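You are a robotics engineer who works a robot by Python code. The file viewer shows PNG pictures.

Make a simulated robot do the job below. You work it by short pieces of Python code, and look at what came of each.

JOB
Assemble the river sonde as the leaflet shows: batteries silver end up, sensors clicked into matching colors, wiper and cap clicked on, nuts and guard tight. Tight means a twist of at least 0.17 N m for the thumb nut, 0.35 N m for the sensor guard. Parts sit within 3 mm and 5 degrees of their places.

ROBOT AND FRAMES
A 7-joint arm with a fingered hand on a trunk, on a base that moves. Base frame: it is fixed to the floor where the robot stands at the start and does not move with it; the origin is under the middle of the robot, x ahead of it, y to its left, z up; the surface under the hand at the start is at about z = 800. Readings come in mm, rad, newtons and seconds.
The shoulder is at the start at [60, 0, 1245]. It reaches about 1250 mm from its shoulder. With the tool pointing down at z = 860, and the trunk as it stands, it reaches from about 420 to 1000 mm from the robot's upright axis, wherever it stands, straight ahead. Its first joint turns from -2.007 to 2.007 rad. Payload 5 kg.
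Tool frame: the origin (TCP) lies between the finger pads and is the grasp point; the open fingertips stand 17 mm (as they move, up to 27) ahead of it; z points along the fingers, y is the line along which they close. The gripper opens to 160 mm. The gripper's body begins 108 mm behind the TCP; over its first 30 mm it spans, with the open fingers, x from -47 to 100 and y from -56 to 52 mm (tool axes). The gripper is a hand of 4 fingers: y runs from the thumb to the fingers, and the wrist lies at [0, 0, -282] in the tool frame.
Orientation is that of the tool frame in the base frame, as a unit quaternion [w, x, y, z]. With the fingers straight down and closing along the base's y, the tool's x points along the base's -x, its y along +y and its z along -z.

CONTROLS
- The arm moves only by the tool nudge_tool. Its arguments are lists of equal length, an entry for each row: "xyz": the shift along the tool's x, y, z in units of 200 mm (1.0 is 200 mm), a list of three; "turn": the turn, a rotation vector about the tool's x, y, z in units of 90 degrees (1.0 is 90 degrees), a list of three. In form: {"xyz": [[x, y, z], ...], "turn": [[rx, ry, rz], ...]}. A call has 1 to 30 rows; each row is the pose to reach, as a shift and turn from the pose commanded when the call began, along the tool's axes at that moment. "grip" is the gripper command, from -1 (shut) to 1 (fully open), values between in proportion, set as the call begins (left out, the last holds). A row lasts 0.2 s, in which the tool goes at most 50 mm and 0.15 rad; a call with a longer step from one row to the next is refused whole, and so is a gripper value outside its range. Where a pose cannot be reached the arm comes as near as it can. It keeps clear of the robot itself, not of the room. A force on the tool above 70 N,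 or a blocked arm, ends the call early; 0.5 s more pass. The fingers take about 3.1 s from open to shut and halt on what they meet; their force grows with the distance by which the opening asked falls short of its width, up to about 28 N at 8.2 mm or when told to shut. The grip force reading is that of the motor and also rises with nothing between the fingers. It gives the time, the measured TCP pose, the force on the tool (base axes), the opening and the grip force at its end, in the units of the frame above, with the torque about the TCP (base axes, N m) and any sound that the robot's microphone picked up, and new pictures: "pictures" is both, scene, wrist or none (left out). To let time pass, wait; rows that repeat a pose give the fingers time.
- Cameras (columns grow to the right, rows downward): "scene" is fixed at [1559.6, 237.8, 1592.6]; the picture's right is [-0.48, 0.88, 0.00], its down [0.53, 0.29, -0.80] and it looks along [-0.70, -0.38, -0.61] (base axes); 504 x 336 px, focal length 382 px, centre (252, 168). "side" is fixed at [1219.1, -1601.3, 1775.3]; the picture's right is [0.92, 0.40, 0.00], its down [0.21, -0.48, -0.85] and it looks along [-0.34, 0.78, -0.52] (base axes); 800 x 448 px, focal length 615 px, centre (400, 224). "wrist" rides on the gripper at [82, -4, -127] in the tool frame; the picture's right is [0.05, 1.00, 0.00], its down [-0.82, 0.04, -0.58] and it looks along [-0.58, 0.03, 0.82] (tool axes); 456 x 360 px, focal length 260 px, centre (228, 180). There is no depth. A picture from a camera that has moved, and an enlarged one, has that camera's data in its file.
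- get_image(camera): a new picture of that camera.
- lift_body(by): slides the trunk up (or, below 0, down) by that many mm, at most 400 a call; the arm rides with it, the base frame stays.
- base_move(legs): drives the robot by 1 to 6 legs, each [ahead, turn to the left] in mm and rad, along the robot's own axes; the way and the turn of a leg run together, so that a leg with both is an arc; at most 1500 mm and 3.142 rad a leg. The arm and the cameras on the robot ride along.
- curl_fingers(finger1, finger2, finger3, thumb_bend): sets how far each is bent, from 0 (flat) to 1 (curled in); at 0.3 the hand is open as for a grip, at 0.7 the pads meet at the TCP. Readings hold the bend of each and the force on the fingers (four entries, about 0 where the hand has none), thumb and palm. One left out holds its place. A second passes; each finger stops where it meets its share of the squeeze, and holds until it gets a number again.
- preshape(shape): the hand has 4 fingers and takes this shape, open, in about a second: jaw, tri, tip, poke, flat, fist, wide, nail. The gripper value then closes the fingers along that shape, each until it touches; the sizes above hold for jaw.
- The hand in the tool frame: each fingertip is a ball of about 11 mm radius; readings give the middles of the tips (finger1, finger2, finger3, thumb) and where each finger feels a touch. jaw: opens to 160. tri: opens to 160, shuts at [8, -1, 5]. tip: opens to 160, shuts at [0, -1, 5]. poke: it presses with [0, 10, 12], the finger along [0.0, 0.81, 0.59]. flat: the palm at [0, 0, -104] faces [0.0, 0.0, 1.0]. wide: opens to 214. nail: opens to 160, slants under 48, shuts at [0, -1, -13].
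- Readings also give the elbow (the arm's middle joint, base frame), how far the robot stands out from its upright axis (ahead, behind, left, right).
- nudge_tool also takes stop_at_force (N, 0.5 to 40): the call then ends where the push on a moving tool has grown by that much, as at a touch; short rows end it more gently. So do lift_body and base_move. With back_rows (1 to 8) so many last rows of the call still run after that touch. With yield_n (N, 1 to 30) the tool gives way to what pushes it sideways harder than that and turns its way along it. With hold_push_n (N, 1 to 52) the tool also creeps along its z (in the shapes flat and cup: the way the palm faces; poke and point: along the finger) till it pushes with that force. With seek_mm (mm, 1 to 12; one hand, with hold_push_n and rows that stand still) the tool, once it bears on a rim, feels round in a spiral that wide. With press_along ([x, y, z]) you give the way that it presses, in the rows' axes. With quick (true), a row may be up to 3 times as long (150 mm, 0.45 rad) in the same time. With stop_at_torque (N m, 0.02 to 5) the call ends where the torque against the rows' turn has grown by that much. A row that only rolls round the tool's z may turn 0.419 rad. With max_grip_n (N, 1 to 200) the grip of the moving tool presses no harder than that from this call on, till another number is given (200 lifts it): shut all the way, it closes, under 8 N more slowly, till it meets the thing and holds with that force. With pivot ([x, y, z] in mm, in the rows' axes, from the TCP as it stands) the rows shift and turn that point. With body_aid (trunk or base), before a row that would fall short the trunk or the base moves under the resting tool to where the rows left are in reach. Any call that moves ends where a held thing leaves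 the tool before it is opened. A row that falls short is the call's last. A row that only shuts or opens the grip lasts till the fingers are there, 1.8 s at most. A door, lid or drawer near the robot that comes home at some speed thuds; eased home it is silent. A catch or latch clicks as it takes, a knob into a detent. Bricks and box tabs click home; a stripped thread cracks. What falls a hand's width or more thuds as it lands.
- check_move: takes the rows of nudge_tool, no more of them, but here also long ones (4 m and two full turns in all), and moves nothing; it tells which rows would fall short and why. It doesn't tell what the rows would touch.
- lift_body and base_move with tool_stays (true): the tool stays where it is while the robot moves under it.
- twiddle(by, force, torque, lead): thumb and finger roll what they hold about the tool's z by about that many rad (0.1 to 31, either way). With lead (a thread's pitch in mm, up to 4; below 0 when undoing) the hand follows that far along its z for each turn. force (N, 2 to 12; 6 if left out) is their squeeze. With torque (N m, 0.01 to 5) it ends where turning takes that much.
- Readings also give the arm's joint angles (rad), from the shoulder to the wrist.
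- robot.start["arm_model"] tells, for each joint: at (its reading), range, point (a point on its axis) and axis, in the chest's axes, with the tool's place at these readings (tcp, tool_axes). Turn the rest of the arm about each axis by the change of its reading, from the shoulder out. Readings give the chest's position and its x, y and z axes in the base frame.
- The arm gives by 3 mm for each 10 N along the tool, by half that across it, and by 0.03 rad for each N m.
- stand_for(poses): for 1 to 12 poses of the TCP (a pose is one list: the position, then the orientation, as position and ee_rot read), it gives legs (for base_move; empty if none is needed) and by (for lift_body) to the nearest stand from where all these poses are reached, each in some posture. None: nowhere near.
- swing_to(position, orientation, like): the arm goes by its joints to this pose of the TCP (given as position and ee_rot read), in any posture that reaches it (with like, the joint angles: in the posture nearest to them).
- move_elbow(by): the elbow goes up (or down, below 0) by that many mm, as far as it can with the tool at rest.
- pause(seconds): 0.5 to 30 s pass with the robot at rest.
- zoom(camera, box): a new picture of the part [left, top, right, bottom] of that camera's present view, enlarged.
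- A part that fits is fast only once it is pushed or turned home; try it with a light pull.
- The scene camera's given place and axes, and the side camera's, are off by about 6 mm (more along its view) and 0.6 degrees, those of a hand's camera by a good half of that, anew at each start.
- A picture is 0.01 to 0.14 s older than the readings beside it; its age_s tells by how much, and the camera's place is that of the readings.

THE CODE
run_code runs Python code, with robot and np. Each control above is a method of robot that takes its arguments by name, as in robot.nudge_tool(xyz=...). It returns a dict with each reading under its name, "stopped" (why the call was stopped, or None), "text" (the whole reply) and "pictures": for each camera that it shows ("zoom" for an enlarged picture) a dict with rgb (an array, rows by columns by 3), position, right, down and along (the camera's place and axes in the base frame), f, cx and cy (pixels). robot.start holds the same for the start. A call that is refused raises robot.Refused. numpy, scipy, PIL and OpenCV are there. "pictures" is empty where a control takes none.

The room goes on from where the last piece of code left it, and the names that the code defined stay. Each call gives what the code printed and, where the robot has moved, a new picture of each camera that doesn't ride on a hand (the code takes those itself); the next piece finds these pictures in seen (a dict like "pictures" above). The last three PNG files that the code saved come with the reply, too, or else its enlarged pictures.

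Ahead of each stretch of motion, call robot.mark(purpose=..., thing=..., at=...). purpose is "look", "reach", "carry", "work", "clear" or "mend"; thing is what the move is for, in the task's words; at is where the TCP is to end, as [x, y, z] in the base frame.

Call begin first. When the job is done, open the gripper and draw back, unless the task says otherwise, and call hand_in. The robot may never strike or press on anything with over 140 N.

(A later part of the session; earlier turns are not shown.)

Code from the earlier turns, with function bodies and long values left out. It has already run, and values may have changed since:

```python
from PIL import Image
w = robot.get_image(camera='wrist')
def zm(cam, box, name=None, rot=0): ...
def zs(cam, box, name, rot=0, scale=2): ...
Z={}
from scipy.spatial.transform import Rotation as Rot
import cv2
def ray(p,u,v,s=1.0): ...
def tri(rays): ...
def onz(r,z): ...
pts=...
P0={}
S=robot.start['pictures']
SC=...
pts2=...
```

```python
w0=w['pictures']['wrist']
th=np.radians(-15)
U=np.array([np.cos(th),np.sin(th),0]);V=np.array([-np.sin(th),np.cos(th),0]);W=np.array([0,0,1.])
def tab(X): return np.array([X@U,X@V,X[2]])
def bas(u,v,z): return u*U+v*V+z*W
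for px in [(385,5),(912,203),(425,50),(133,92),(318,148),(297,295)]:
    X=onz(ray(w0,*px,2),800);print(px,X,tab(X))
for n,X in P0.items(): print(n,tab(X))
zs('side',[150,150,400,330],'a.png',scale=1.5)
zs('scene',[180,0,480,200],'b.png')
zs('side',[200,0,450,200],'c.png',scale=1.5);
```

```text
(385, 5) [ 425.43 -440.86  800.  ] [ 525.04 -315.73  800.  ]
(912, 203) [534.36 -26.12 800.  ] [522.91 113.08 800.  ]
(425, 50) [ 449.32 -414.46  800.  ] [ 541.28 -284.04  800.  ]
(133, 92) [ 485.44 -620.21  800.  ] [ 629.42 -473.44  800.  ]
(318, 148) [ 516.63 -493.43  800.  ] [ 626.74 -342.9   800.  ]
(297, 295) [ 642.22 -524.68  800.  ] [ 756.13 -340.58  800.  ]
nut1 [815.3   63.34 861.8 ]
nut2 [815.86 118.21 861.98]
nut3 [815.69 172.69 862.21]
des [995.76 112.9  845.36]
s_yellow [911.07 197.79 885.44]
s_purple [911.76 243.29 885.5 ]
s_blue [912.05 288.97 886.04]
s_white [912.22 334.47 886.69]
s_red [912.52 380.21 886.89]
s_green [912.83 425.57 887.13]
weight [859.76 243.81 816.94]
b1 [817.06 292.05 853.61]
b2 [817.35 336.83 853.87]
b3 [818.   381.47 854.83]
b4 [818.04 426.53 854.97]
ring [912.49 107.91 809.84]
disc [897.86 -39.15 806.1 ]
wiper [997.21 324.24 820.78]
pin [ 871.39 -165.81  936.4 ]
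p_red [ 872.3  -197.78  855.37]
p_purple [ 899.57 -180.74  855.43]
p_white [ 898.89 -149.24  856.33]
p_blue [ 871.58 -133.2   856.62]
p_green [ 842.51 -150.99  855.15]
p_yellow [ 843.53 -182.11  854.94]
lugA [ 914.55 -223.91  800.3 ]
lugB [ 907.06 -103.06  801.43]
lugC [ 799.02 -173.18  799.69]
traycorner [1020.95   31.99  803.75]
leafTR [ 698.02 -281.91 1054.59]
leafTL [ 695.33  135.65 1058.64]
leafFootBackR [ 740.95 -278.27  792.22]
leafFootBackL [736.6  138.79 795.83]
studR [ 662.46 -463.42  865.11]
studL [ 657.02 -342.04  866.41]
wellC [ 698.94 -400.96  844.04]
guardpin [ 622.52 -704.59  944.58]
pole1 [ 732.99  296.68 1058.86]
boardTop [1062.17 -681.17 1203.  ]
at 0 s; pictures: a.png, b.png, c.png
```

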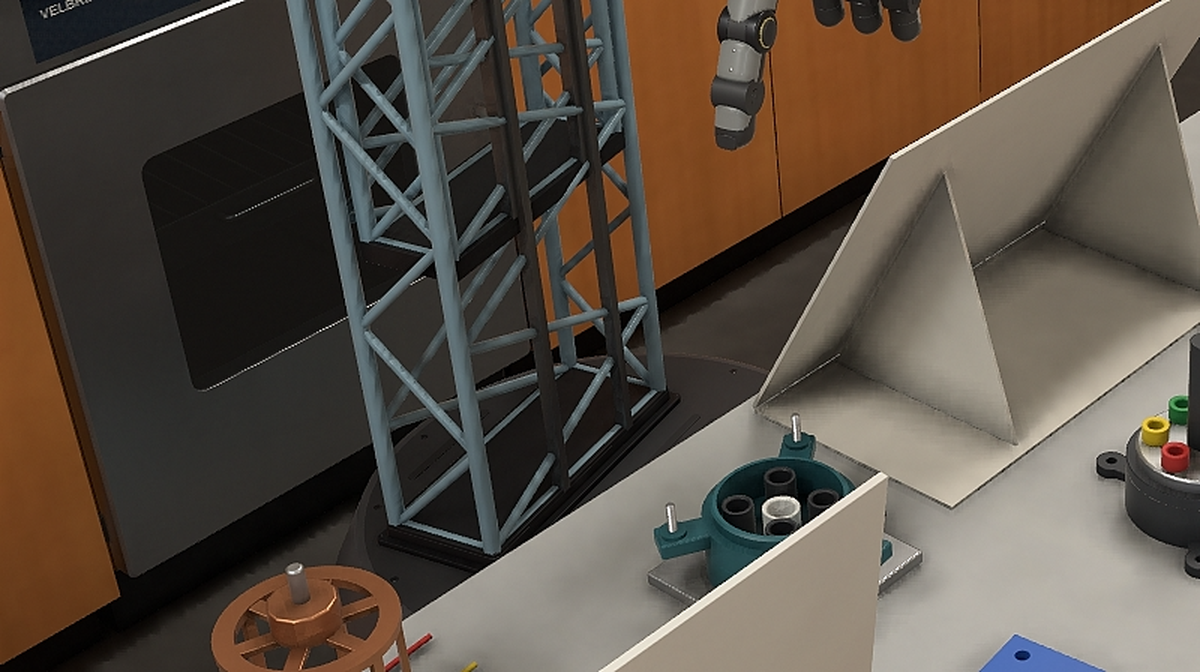

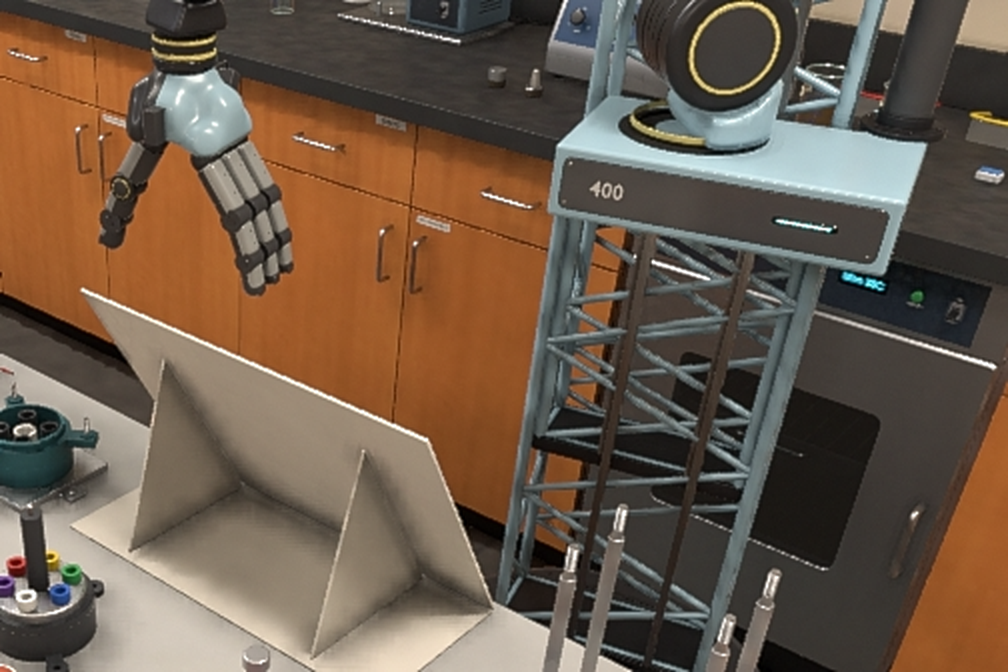

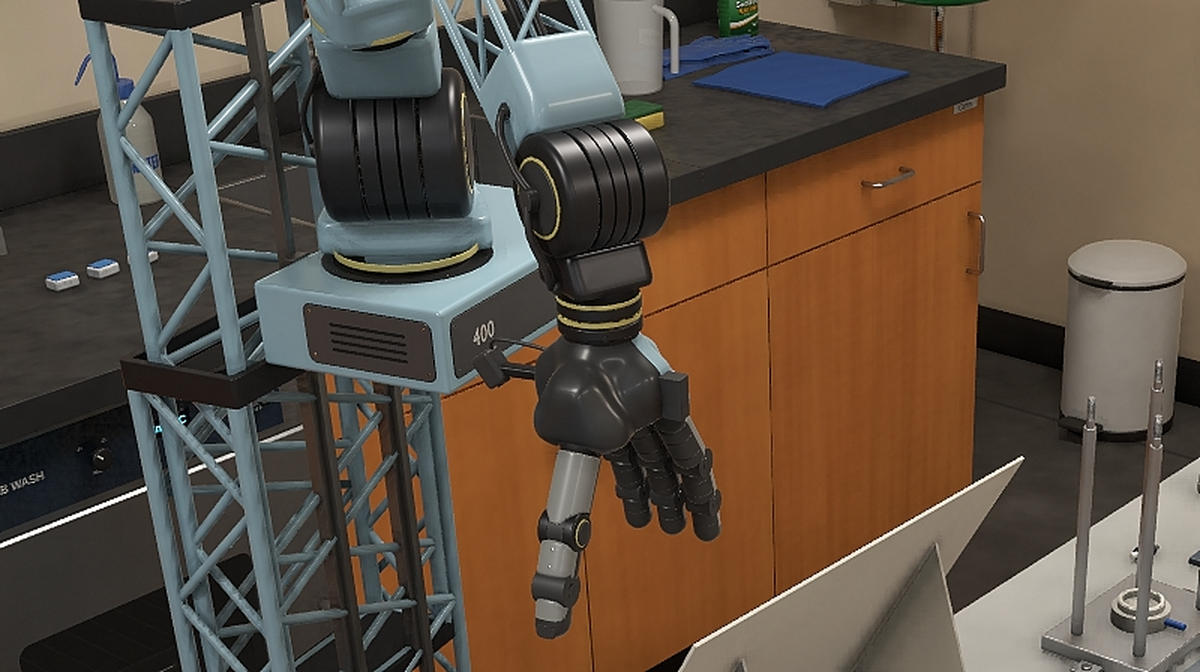

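```python
LOG=[]; ST={}
def Rq(q): return Rot.from_quat([q[1],q[2],q[3],q[0]])
def qR(R): x,y,z,w_=R.as_quat(); return [w_,x,y,z]
def Ryaw(psi,tilt=None):
    # tool z down, tool x toward table-angle psi (deg); tilt = rotvec (deg) in tool axes
    a=np.radians(psi-15); x=np.array([np.cos(a),np.sin(a),0]); z=np.array([0,0,-1.]); y=np.cross(z,x)
    R=Rot.from_matrix(np.c_[x,y,z])
    if tilt is not None: R=R*Rot.from_rotvec(np.radians(tilt))
    return R
def yaw_of(R):
    x=R.as_matrix()[:,0]; return np.degrees(np.arctan2(x[1],x[0]))+15
def upd(r):
    if 'position' in r:
        ST['r']=r; ST['p']=np.array(r['position'],float); ST['R']=Rq(r['ee_rot'])
    LOG.append(r.get('text'))
    return r
upd(robot.start); ST['cp']=ST['p'].copy(); ST['cR']=ST['R']
def brief(r=None,full=False):
    r=r or ST['r']
    if full: print(r['text']); return
    R=Rq(r['ee_rot']); zt=R.as_matrix()[:,2]
    print('t',r['time_s'],'tab',tab(np.array(r['position'])),'yaw %.2f'%yaw_of(R),'zax',np.round(tab(zt),3).tolist(),'F',r['ft_force'],'T',r['wrist_torque'],'w',r['gripper_width'],'gf',r['grasp_force'],'stop',r['stopped'])
    known={'time_s','position','ee_rot','ft_force','wrist_torque','gripper_width','grasp_force','shape','bend','finger forces','fingertips','joint angles','elbow','trunk travel left (down, up)','robot x, y, heading','stands out','chest position','chest axes'}
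    for l in r['text'].split('\n'):
        if l.split(':')[0] not in known: print('   >',l)
def rows_from(poses,p0=None,R0=None):
    p0=ST['cp'] if p0 is None else p0; R0=ST['cR'] if R0 is None else R0
    xyz=[(R0.inv().apply(p-p0)/200).tolist() for p,R in poses]
    turn=[((R0.inv()*R).as_rotvec()/(np.pi/2)).tolist() for p,R in poses]
    return xyz,turn
def plan(wps,step=45,rstep=0.14,blend=40,ease=True):
    # wps: list of (u,v,z,psi[,tilt]) in table coords; psi unwrapped, continuing ST['psi']
    st=np.r_[tab(ST['cp']),ST['psi'],ST['tilt']]
    Q=[st]+[np.r_[w_[:4],(w_[4] if len(w_)>4 else [0,0,0])] for w_ in wps]
    Q=[np.array(q,float) for q in Q]
    dense=[Q[0]]
    for i in range(1,len(Q)):
        a,b=Q[i-1],Q[i]
        if i<len(Q)-1:
            c=Q[i+1]; l1=np.linalg.norm((b-a)[:3]); l2=np.linalg.norm((c-b)[:3])
            bl=blend[i-1] if hasattr(blend,'__len__') else blend
            f1=min(0.5,bl/max(l1,1e-6)); f2=min(0.5,bl/max(l2,1e-6))
            s=b+(a-b)*f1; e=b+(c-b)*f2
            last=dense[-1]
            dense+= [last+(s-last)*t for t in np.linspace(0,1,60)[1:]]
            dense+= [(1-t)**2*s+2*t*(1-t)*b+t*t*e for t in np.linspace(0,1,30)[1:]]
        else:
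            last=dense[-1]; dense+=[last+(b-last)*t for t in np.linspace(0,1,60)[1:]]
    D=np.array(dense); d=np.diff(D,axis=0)
    c=np.maximum(np.linalg.norm(d[:,:3],axis=1)/step,np.radians(np.linalg.norm(d[:,3:],axis=1))/rstep)
    s=np.r_[0,np.cumsum(c)]; L=s[-1]
    if L<1e-6: return [Q[-1]]
    if ease and L>1.0:
        n=int(np.ceil(L+1.0)); v=np.ones(n); v[0]=0.55; v[-1]=0.45
        ss=np.cumsum(v)/v.sum()*L
    else:
        n=max(1,int(np.ceil(L))); ss=np.linspace(0,L,n+1)[1:]
    return [np.array([np.interp(x,s,D[:,j]) for j in range(7)]) for x in ss]
def q2pose(q): return bas(*q[:3]),Ryaw(q[3],q[4:7])
def run_q(qs,check=False,**kw):
    r=None
    nch=int(np.ceil(len(qs)/30)); sz=int(np.ceil(len(qs)/nch))
    for i in range(0,len(qs),sz):
        ch=qs[i:i+sz]; poses=[q2pose(q) for q in ch]
        xyz,turn=rows_from(poses)
        r=upd(robot.nudge_tool(xyz=xyz,turn=turn,**kw))
        if r['stopped'] or 'hold_push_n' in kw or 'yield_n' in kw:
            sync(ch[-1][3]); 
            if r['stopped']: break
        else:
            ST['cp'],ST['cR']=poses[-1]; ST['psi']=ch[-1][3]; ST['tilt']=ch[-1][4:7]
    return r
def sync(psi_hint=None):
    ST['cp']=ST['p'].copy(); ST['cR']=ST['R']
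    y=yaw_of(ST['R']); h=ST['psi'] if psi_hint is None else psi_hint
    y=y+360*np.round((h-y)/360); ST['psi']=y
    ST['tilt']=np.degrees((Ryaw(y).inv()*ST['R']).as_rotvec())
def go(wps,step=45,rstep=0.14,blend=40,ease=True,**kw):
    r=run_q(plan(wps,step,rstep,blend,ease),**kw); brief(r); return r
def chk(wps,**kw):
    qs=plan(wps,**kw); 
    if len(qs)>30: qs=[qs[int(i)] for i in np.linspace(0,len(qs)-1,30)]
    xyz,turn=rows_from([q2pose(q) for q in qs]); print(robot.check_move(xyz=xyz,turn=turn)['text'])
def mark(purpose,thing,q): robot.mark(purpose=purpose,thing=thing,at=[float(x) for x in bas(*q[:3])])
def G(width): return float(np.clip(width/80-1,-1,1))
ST['psi']=195; sync()
print(ST['psi'],ST['tilt'],tab(ST['cp']))
PIC={}
def snap(name,box=None,cam='wrist',scale=2,save=None,rot=0):
    if box is None: p=robot.get_image(camera=cam)['pictures'][cam]
    else: p=robot.zoom(camera=cam,box=[float(b) for b in box])['pictures']['zoom']
    p=dict(p); p['cam']=cam; p['scale']=scale; p['tp']=ST['p'].copy(); p['tR']=ST['R']; PIC[name]=p
    if save:
        im=Image.fromarray(p['rgb'])
        if rot: im=im.rotate(rot,expand=True)
        im.resize((int(im.width*scale),int(im.height*scale)),Image.LANCZOS).save(save)
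    return p
tgt=(580,-40,1160,195)
chk([tgt])
mark('look','leaflet',tgt)
r=go([tgt]); print(r['text'])
snap('leaf0',save='a.png',rot=180);
```

```text
195.11459163542042 [ 0.   -0.11  0.  ] [ 582.34 -249.58 1081.7 ]
every row is in reach
fingertips at the last pose, as now bent (base frame): [[521.0, -99.0, 1153.0], [551.0, -99.0, 1153.0], [581.0, -99.0, 1153.0], [551.0, -281.0, 1156.0]]
t 1.8 tab [ 581.07  -40.07 1160.5 ] yaw -164.89 zax [0.002, -0.001, -1.0] F [-0.4, 0.6, 0.9] T [-0.01, -0.01, 0.02] w 160.1 gf 0.0 stop None
   > joints allow a turn about the tool's z of: [5.061, -2.094]
time_s: 1.8
position: [550.9, -189.1, 1160.5]
ee_rot: [0.001, -0.001, 1.0, -0.001]
ft_force: [-0.4, 0.6, 0.9]
wrist_torque: [-0.01, -0.01, 0.02]
gripper_width: 160.1
grasp_force: 0.0
shape: jaw
bend: [0.3, 0.3, 0.3, 0.3]
finger forces: [0.0, 0.0, 0.0, 0.0, 0.0, 0.0]
fingertips: [[29.9, 89.7, 6.7], [-0.3, 89.9, 5.9], [-30.4, 89.6, 5.9], [-0.2, -91.7, 3.9]]
joint angles: [0.808, 0.258, 0.501, 2.079, -0.169, 0.841, -1.778]
elbow: [190.0, -103.0, 1717.7]
joints allow a turn about the tool's z of: [5.061, -2.094]
trunk travel left (down, up): [-600.0, 390.0]
robot x, y, heading: [2.3, 2.9, 0.003]
stands out: [612.0, 310.0, 350.0, 350.0]
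chest position: [0.3, 0.3, 1244.2]
chest axes: [[1.0, -0.0001, 0.0], [0.0001, 1.0, 0.0002], [0.0, -0.0002, 1.0]]
at 2 s; pictures: scene, side, a.png
```

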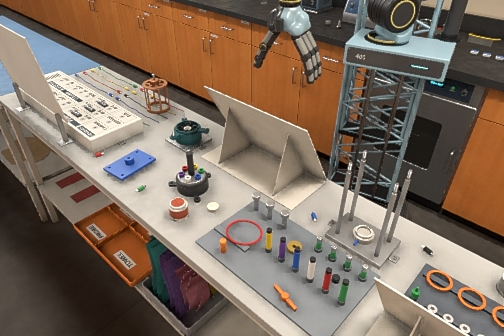

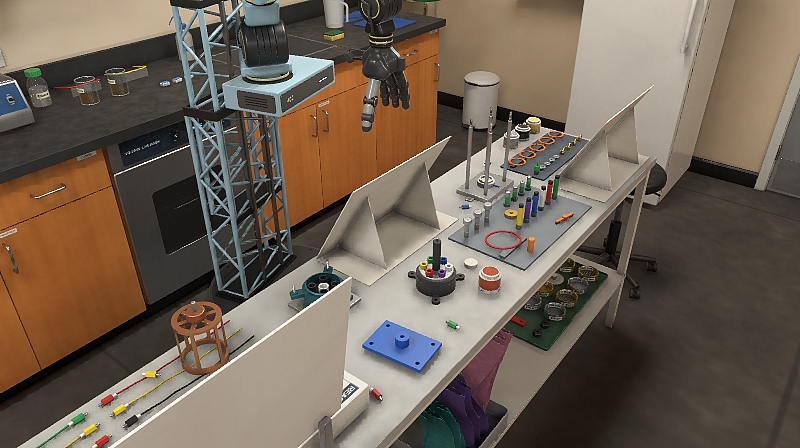

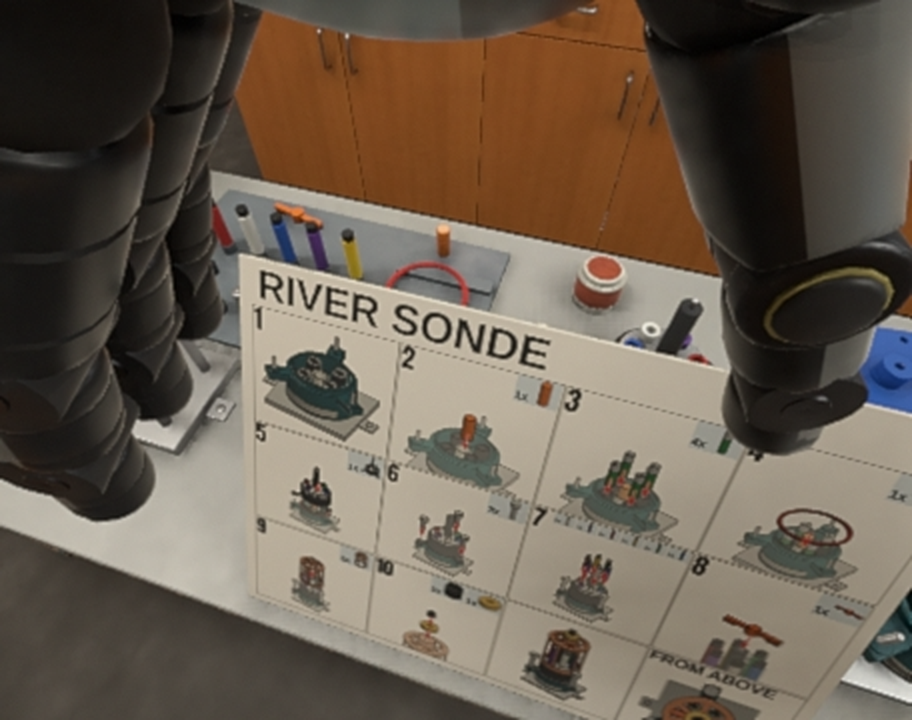

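```python
def proj(p,X):
    d=np.asarray(X,float)-np.array(p['position']); z=d@np.array(p['along'])
    return np.stack([p['cx']+p['f']*(d@np.array(p['right']))/z, p['cy']+p['f']*(d@np.array(p['down']))/z],-1)
def sample(p,X):
    uv=proj(p,X).astype(np.float32)
    return cv2.remap(p['rgb'],uv[...,0]-0.5,uv[...,1]-0.5,cv2.INTER_CUBIC,borderValue=(0,0,0))
# leaflet plane
TLc=bas(692,133,1055); TRc=bas(692,-285,1055); BLc=bas(541,133,801)
ex=(TRc-TLc); ey=(BLc-TLc)
full=PIC['leaf0']
def panel(i,j,name):
    a0=0.01+0.245*j-0.02; a1=a0+0.285; b0=0.08+0.30*i-0.02; b1=b0+0.37
    A,B=np.meshgrid(np.linspace(a0,a1,600),np.linspace(b0,b1,550))
    X=TLc+A[...,None]*ex+B[...,None]*ey
    uv=proj(full,X); box=[max(0,uv[...,0].min()),max(0,uv[...,1].min()),min(456,uv[...,0].max()),min(360,uv[...,1].max())]
    p=snap(name,box); return sample(p,X)
ims={(i,j):panel(i,j,'pan%d%d'%(i,j)) for i in range(3) for j in range(4)}
Image.fromarray(np.vstack([np.hstack([ims[0,0],ims[0,1]]),np.hstack([ims[1,0],ims[1,1]])])).save('a.png')
Image.fromarray(np.vstack([np.hstack([ims[2,0],ims[2,1]]),np.hstack([ims[2,2],ims[1,2]])])).save('b.png')
Image.fromarray(np.vstack([np.hstack([ims[0,2],ims[0,3]]),np.hstack([ims[1,3],ims[2,3]])])).save('c.png')
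```

```text
at 2 s; pictures: a.png, b.png, c.png
```

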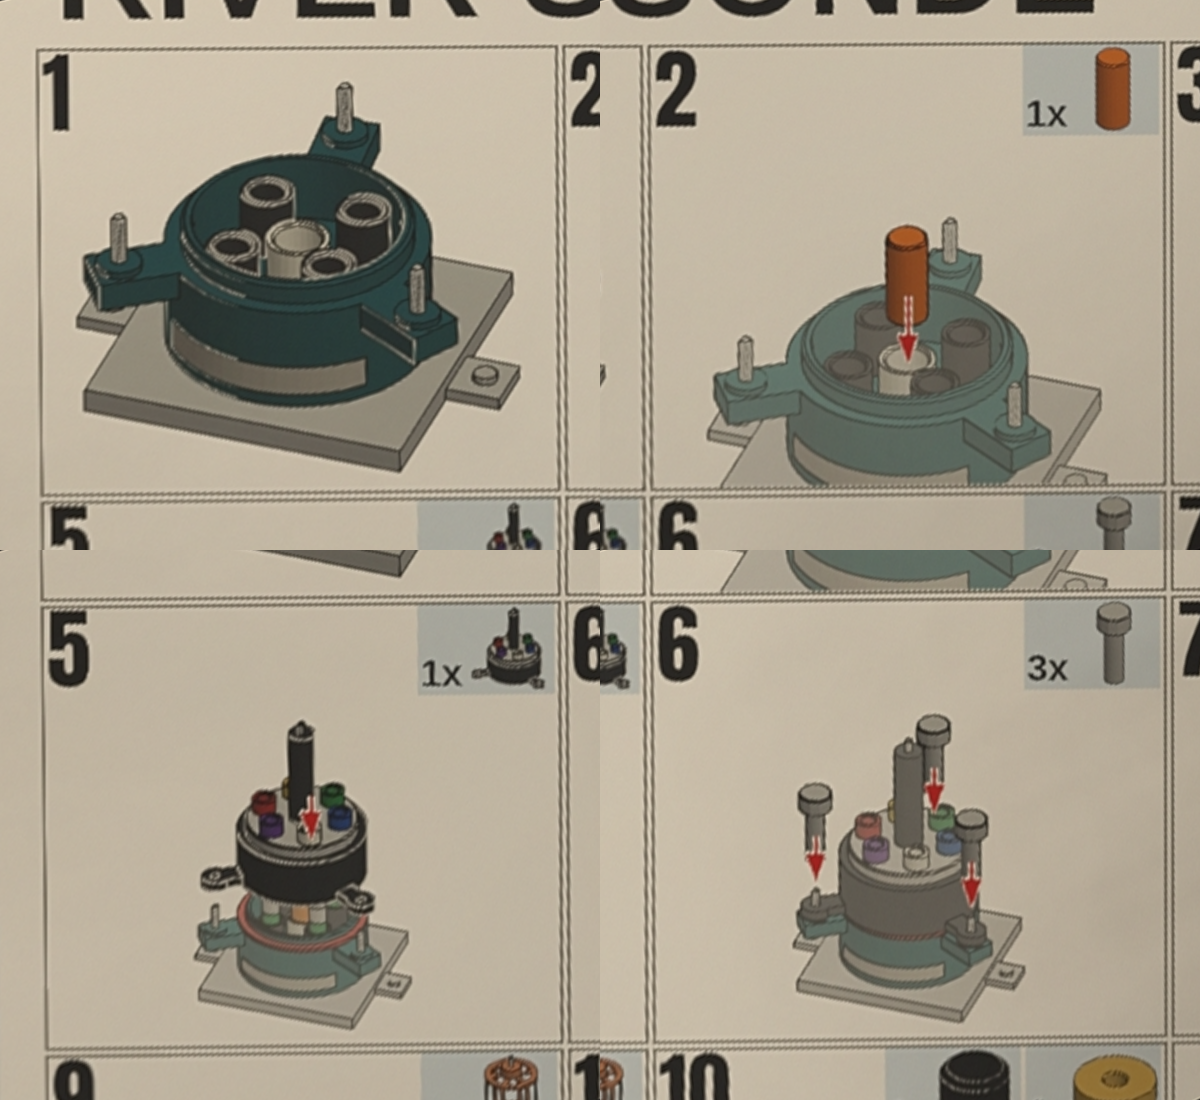

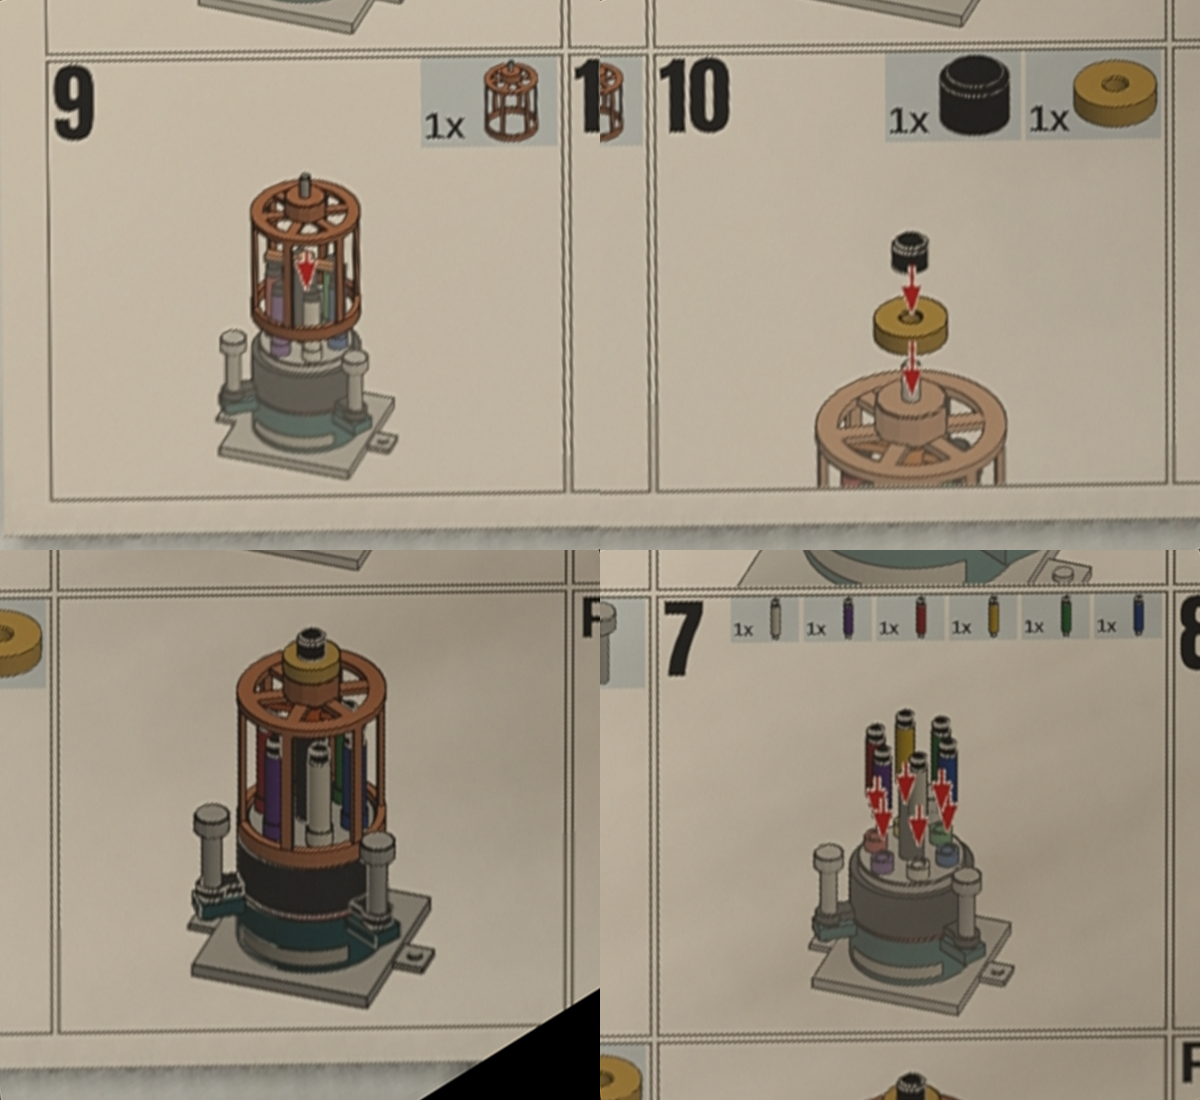

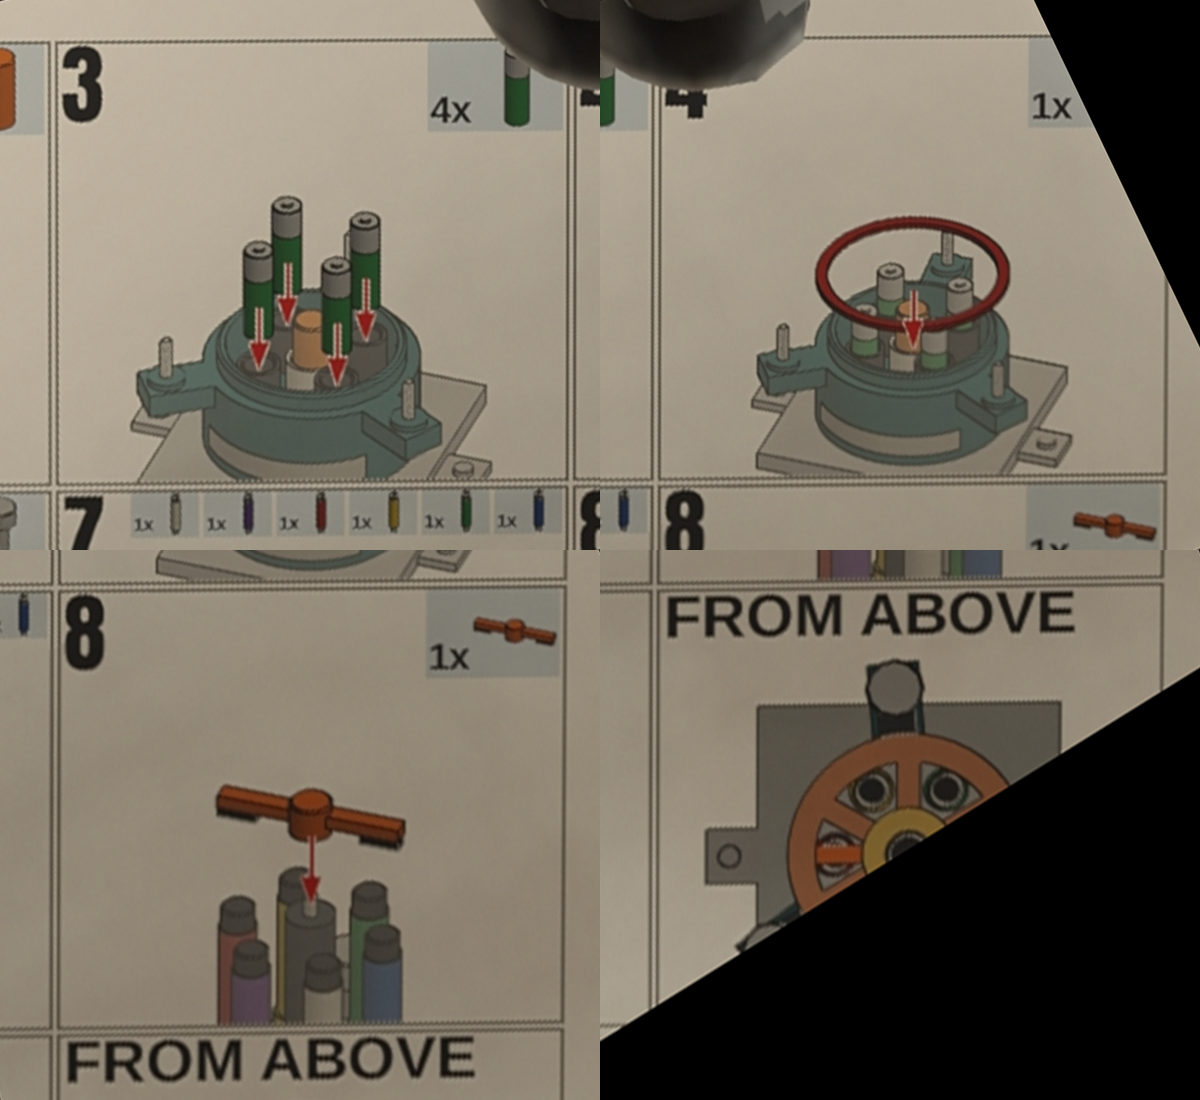

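```python
def zoom_at(name,X,half=38,cam='wrist',save=None,scale=2,rot=0):
    p=robot.get_image(camera=cam)['pictures'][cam]
    H,Wd=p['rgb'].shape[:2]
    c=proj(p,X); hw=half; hh=half*H/Wd
    x0=min(max(c[0]-hw,0),Wd-2*hw); y0=min(max(c[1]-hh,0),H-2*hh)
    return snap(name,[x0,y0,x0+2*hw,y0+2*hh],cam=cam,save=save,scale=scale,rot=rot)
zoom_at('A_des',P0['des']); zoom_at('A_pin',P0['pin']); zoom_at('A_sens',P0['s_purple'])
robot.mark(purpose='reach',thing='orange cartridge (drive closer to the bench)',at=[691,-189,1160])
r=upd(robot.base_move(legs=[[140,0]])); print(r['text']); sync()
snap('B',save='a.png',rot=180);
```

```text
time_s: 3.5
position: [690.6, -189.4, 1160.5]
ee_rot: [0.001, -0.001, 1.0, 0.0]
ft_force: [-0.6, 0.5, 0.4]
wrist_torque: [0.03, -0.01, -0.03]
gripper_width: 160.1
grasp_force: 0.0
shape: jaw
bend: [0.3, 0.3, 0.3, 0.3]
finger forces: [0.0, 0.1, 0.0, 0.1, 0.0, 0.0]
fingertips: [[29.9, 89.7, 6.7], [-0.3, 89.9, 5.9], [-30.4, 89.6, 5.9], [-0.2, -91.7, 3.9]]
joint angles: [0.81, 0.26, 0.501, 2.079, -0.168, 0.841, -1.782]
elbow: [329.3, -105.7, 1716.8]
trunk travel left (down, up): [-600.0, 390.0]
robot x, y, heading: [136.1, 2.8, -0.002]
stands out: [612.0, 310.0, 350.0, 350.0]
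chest position: [140.5, 0.5, 1244.6]
chest axes: [[1.0, 0.0002, 0.0003], [-0.0002, 1.0, 0.0], [-0.0003, 0.0, 1.0]]
at 3 s; pictures: scene, side, a.png
```

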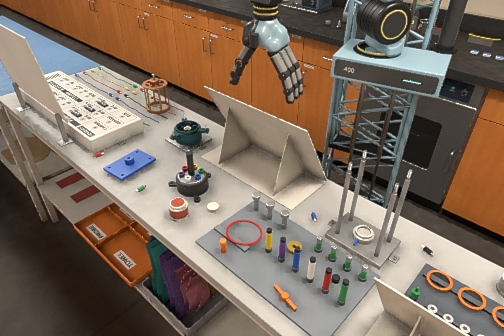

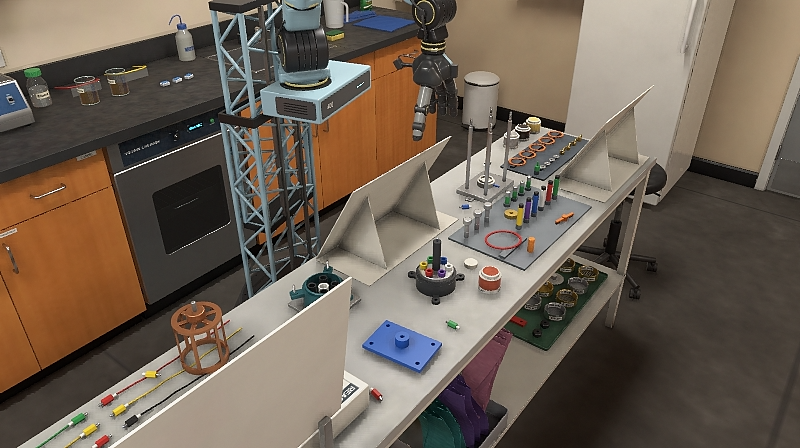

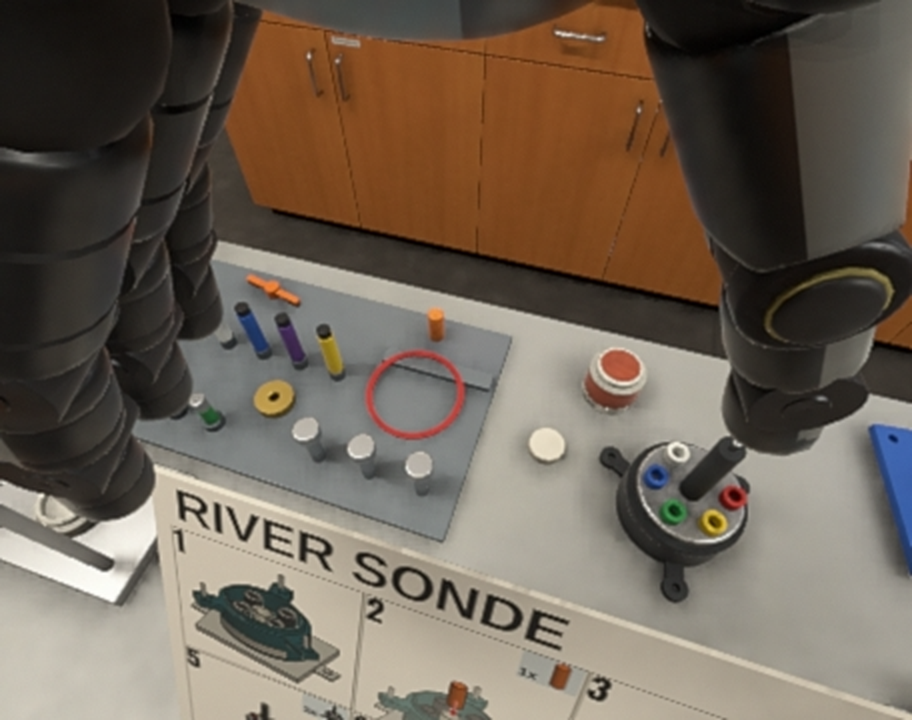

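```python
import time
def hi(name,k=4,region=None,cam='wrist'):
    base=robot.get_image(camera=cam)['pictures'][cam]
    H,Wd=base['rgb'].shape[:2]
    big=cv2.resize(base['rgb'],(Wd*k,H*k),interpolation=cv2.INTER_CUBIC)
    tw,thh=Wd/k,H/k
    reg=region or [0,0,Wd,H]
    nx=int(np.ceil((reg[2]-reg[0])/tw-1e-6)); ny=int(np.ceil((reg[3]-reg[1])/thh-1e-6))
    for i in range(nx):
        for j in range(ny):
            x0=min(int(reg[0])+i*tw,Wd-tw); y0=min(int(reg[1])+j*thh,H-thh)
            p=robot.zoom(camera=cam,box=[x0,y0,x0+tw,y0+thh])['pictures']['zoom']
            ox=base['cx']*k-p['cx']; oy=base['cy']*k-p['cy']
            if abs(ox-round(ox))>0.15 or abs(oy-round(oy))>0.15 or abs(p['f']/base['f']-k)>0.01: print('tile off',ox,oy,p['f']/base['f'])
            ox=int(round(ox));oy=int(round(oy))
            big[oy:oy+H,ox:ox+Wd]=p['rgb']
    q=dict(base); q.update(rgb=big,f=p['f'],cx=base['cx']*k,cy=base['cy']*k,cam=cam,scale=1,tp=ST['p'].copy(),tR=ST['R'],k=k)
    PIC[name]=q; return q
def show(name,box=None,save='a.png',scale=1,grid=100):
    p=PIC[name]; im=p['rgb']
    box=box or [0,0,im.shape[1],im.shape[0]]
    box=[int(b) for b in box]
    c=im[box[1]:box[3],box[0]:box[2]]
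    c=cv2.resize(c,None,fx=scale,fy=scale,interpolation=cv2.INTER_CUBIC if scale>=1 else cv2.INTER_AREA)
    Image.fromarray(c).save(save)
t=time.time()
hi('B',4,[60,80,400,260]); print(time.time()-t)
show('B',[240,300,1600,1060])
```

```text
3.236636161804199
at 3 s; pictures: a.png
```

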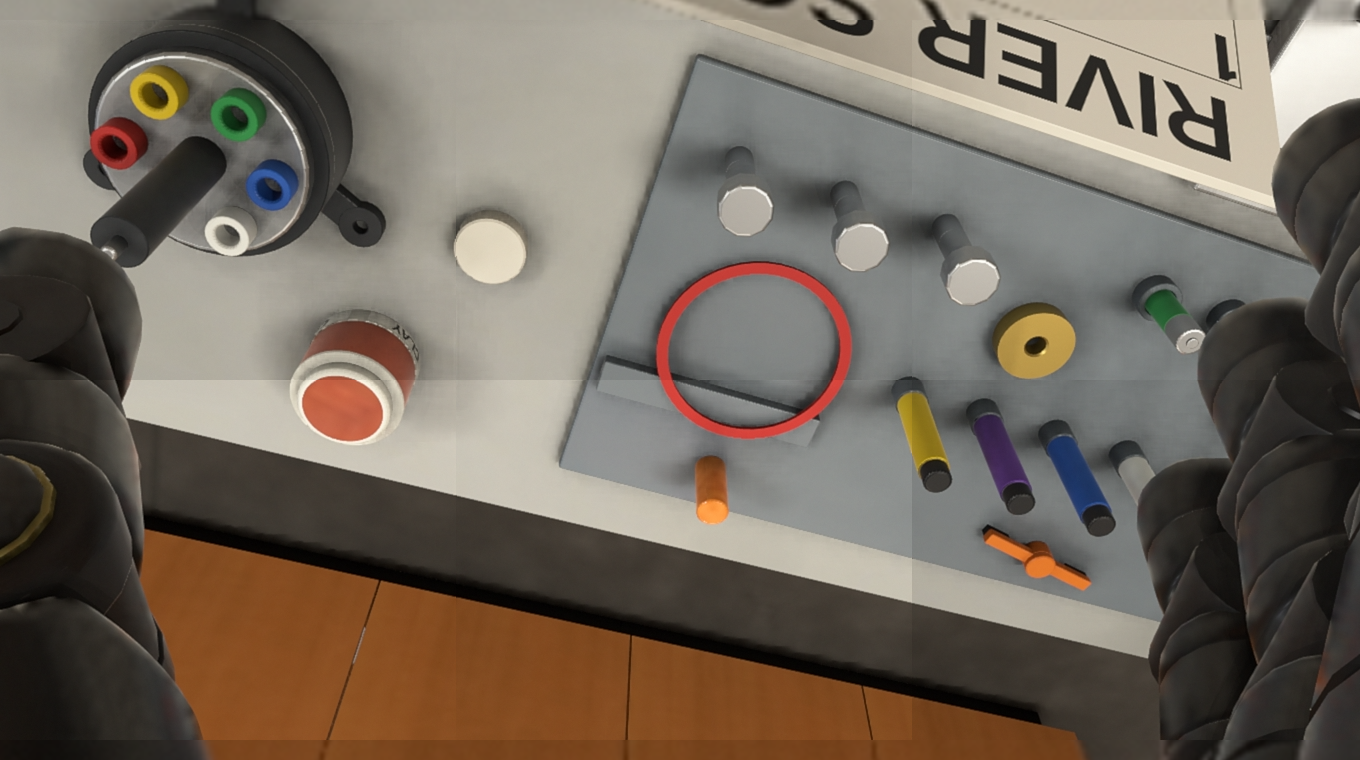

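```python
hi('B',4)
tgt=(992,110,935,0)
wps=[(850,50,1140,110),(970,105,1040,25),tgt]
chk(wps)
mark('reach','orange cartridge',tgt)
r=upd(robot.preshape(shape='tip')); print(r['text'])
r=go(wps,blend=80,grip=G(44)); print(r['text'])
hi('C',4); show('C',scale=0.6)
```

```text
would fall short: row 24, 25, 26 (row 24: joint 7 at its end (1 is at the shoulder); short by 6.0 mm and 1.1 rad; another posture of the arm reaches the last pose; with body_aid the robot looks for a place from which the rows are in reach)
fingertips at the last pose, as now bent (base frame): [[992.0, -246.0, 928.0], [963.0, -238.0, 929.0], [934.0, -231.0, 929.0], [1011.0, -63.0, 930.0]]
time_s: 4.4
position: [690.7, -189.4, 1160.3]
ee_rot: [0.001, -0.001, 1.0, 0.0]
ft_force: [0.1, 0.5, 0.0]
wrist_torque: [0.0, 0.02, 0.0]
gripper_width: 160.1
grasp_force: 0.1
shape: tip
bend: [0.03, 0.3, 0.03, 0.28]
finger forces: [0.0, 0.0, 0.0, 0.0, 0.0, 0.1]
fingertips: [[30.4, 123.8, -13.4], [-0.3, 89.9, 5.9], [-29.7, 124.5, -13.9], [0.2, -94.0, 4.1]]
joint angles: [0.81, 0.26, 0.501, 2.079, -0.166, 0.841, -1.782]
elbow: [329.3, -105.7, 1716.8]
trunk travel left (down, up): [-600.0, 390.0]
robot x, y, heading: [135.7, 2.8, -0.002]
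stands out: [612.0, 310.0, 350.0, 350.0]
chest position: [140.6, 0.5, 1244.6]
chest axes: [[1.0, 0.0002, -0.0001], [-0.0002, 1.0, 0.0], [0.0001, 0.0, 1.0]]
t 10.1 tab [992.06 109.91 934.1 ] yaw -0.06 zax [0.0, -0.002, -1.0] F [-0.8, 0.3, 0.1] T [0.05, -0.03, -0.03] w 44.2 gf 0.0 stop None
   > joints allow a turn about the tool's z of: [1.92, -5.236]
time_s: 10.1
position: [986.7, -150.6, 934.1]
ee_rot: [0.001, 0.991, -0.131, 0.0]
ft_force: [-0.8, 0.3, 0.1]
wrist_torque: [0.05, -0.03, -0.03]
gripper_width: 44.2
grasp_force: 0.0
shape: tip
bend: [0.01, 0.59, 0.01, 0.59]
finger forces: [0.0, 0.1, 0.1, 0.1, 0.0, 0.1]
fingertips: [[30.3, 125.5, -15.0], [0.4, 32.5, 5.7], [-29.8, 124.8, -15.3], [-0.6, -35.2, 3.9]]
joint angles: [0.04, 0.972, -0.246, 1.361, 0.269, 0.841, 1.471]
elbow: [633.3, -28.0, 1489.2]
joints allow a turn about the tool's z of: [1.92, -5.236]
trunk travel left (down, up): [-600.0, 390.0]
robot x, y, heading: [135.7, 2.8, -0.002]
stands out: [953.0, 310.0, 350.0, 350.0]
chest position: [140.6, 0.5, 1244.4]
chest axes: [[1.0, 0.0002, 0.0], [-0.0002, 1.0, 0.0], [0.0, 0.0, 1.0]]
at 10 s; pictures: scene, side, a.png
```

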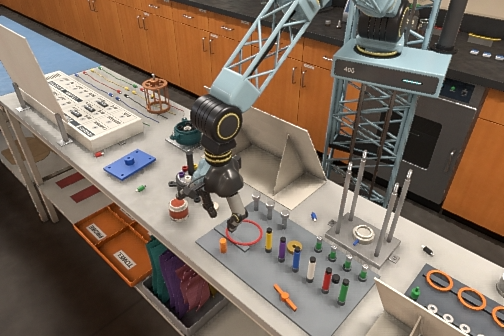

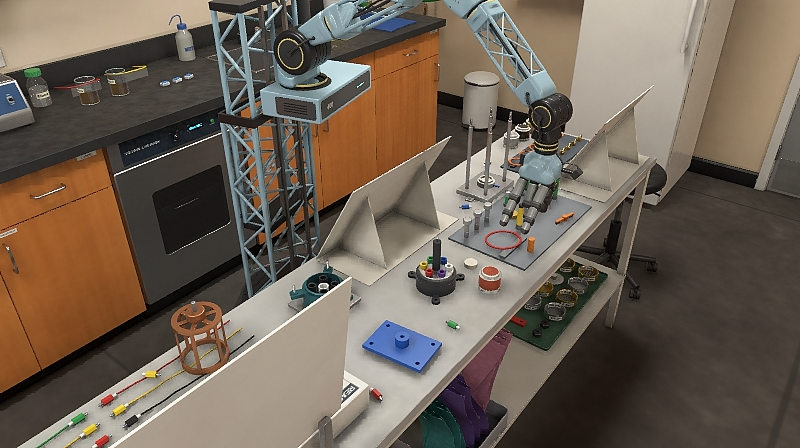

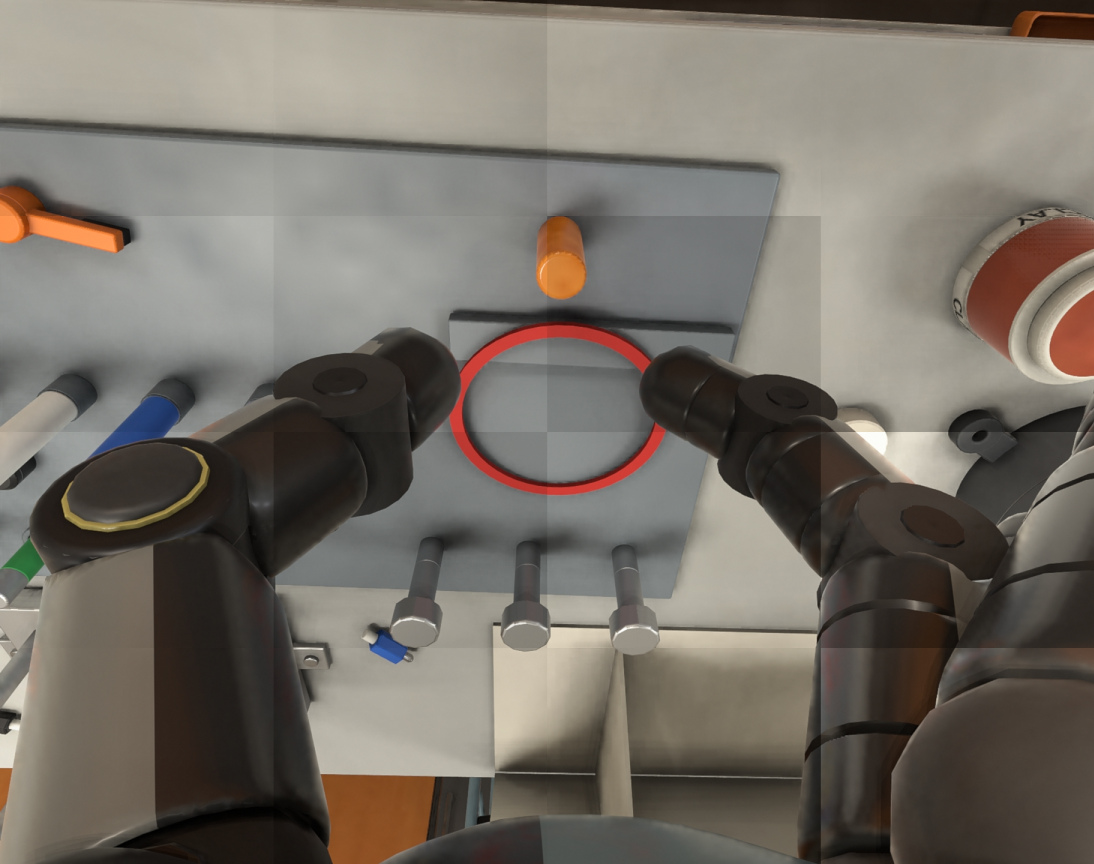

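```python
def rows_from(poses,p0=None,R0=None):
    p0=ST['cp'] if p0 is None else p0; R0=ST['cR'] if R0 is None else R0
    xyz=[(R0.inv().apply(p-p0)/200).tolist() for p,R in poses]
    turn=[];prev=np.zeros(3)
    for p,R in poses:
        v=(R0.inv()*R).as_rotvec(); n=np.linalg.norm(v)
        if n>1e-3:
            alt=v*(1-2*np.pi/n)
            if np.linalg.norm(alt-prev)<np.linalg.norm(v-prev): v=alt
        prev=v; turn.append((v/(np.pi/2)).tolist())
    return xyz,turn
snap('C_scene',[150,130,300,260],cam='scene',save='a.png')
snap('C_side',[440,130,640,260],cam='side',save='b.png',scale=1.5)
show('C',[600,250,1400,1150],save='c.png',scale=1.2)
for n in ['B','C']:
    p=PIC[n]; Rm=p['tR'].inv()
    print(Rm.apply(p['position']-p['tp']),np.round([Rm.apply(p[k]) for k in ['right','down','along']],4).tolist(),p['f'])
print(ST['r']['ee_rot'])
```

```text
[  81.05   -4.54 -127.86] [[0.0515, 0.9987, 0.0002], [-0.8157, 0.0422, -0.5769], [-0.5761, 0.0294, 0.8168]] 1038.6
[  82.03   -3.69 -127.79] [[0.0521, 0.9987, 0.0002], [-0.8149, 0.0426, -0.578], [-0.5773, 0.03, 0.816]] 1038.6
[0.001, 0.991, -0.131, 0.0]
at 10 s; pictures: a.png, b.png, c.png
```

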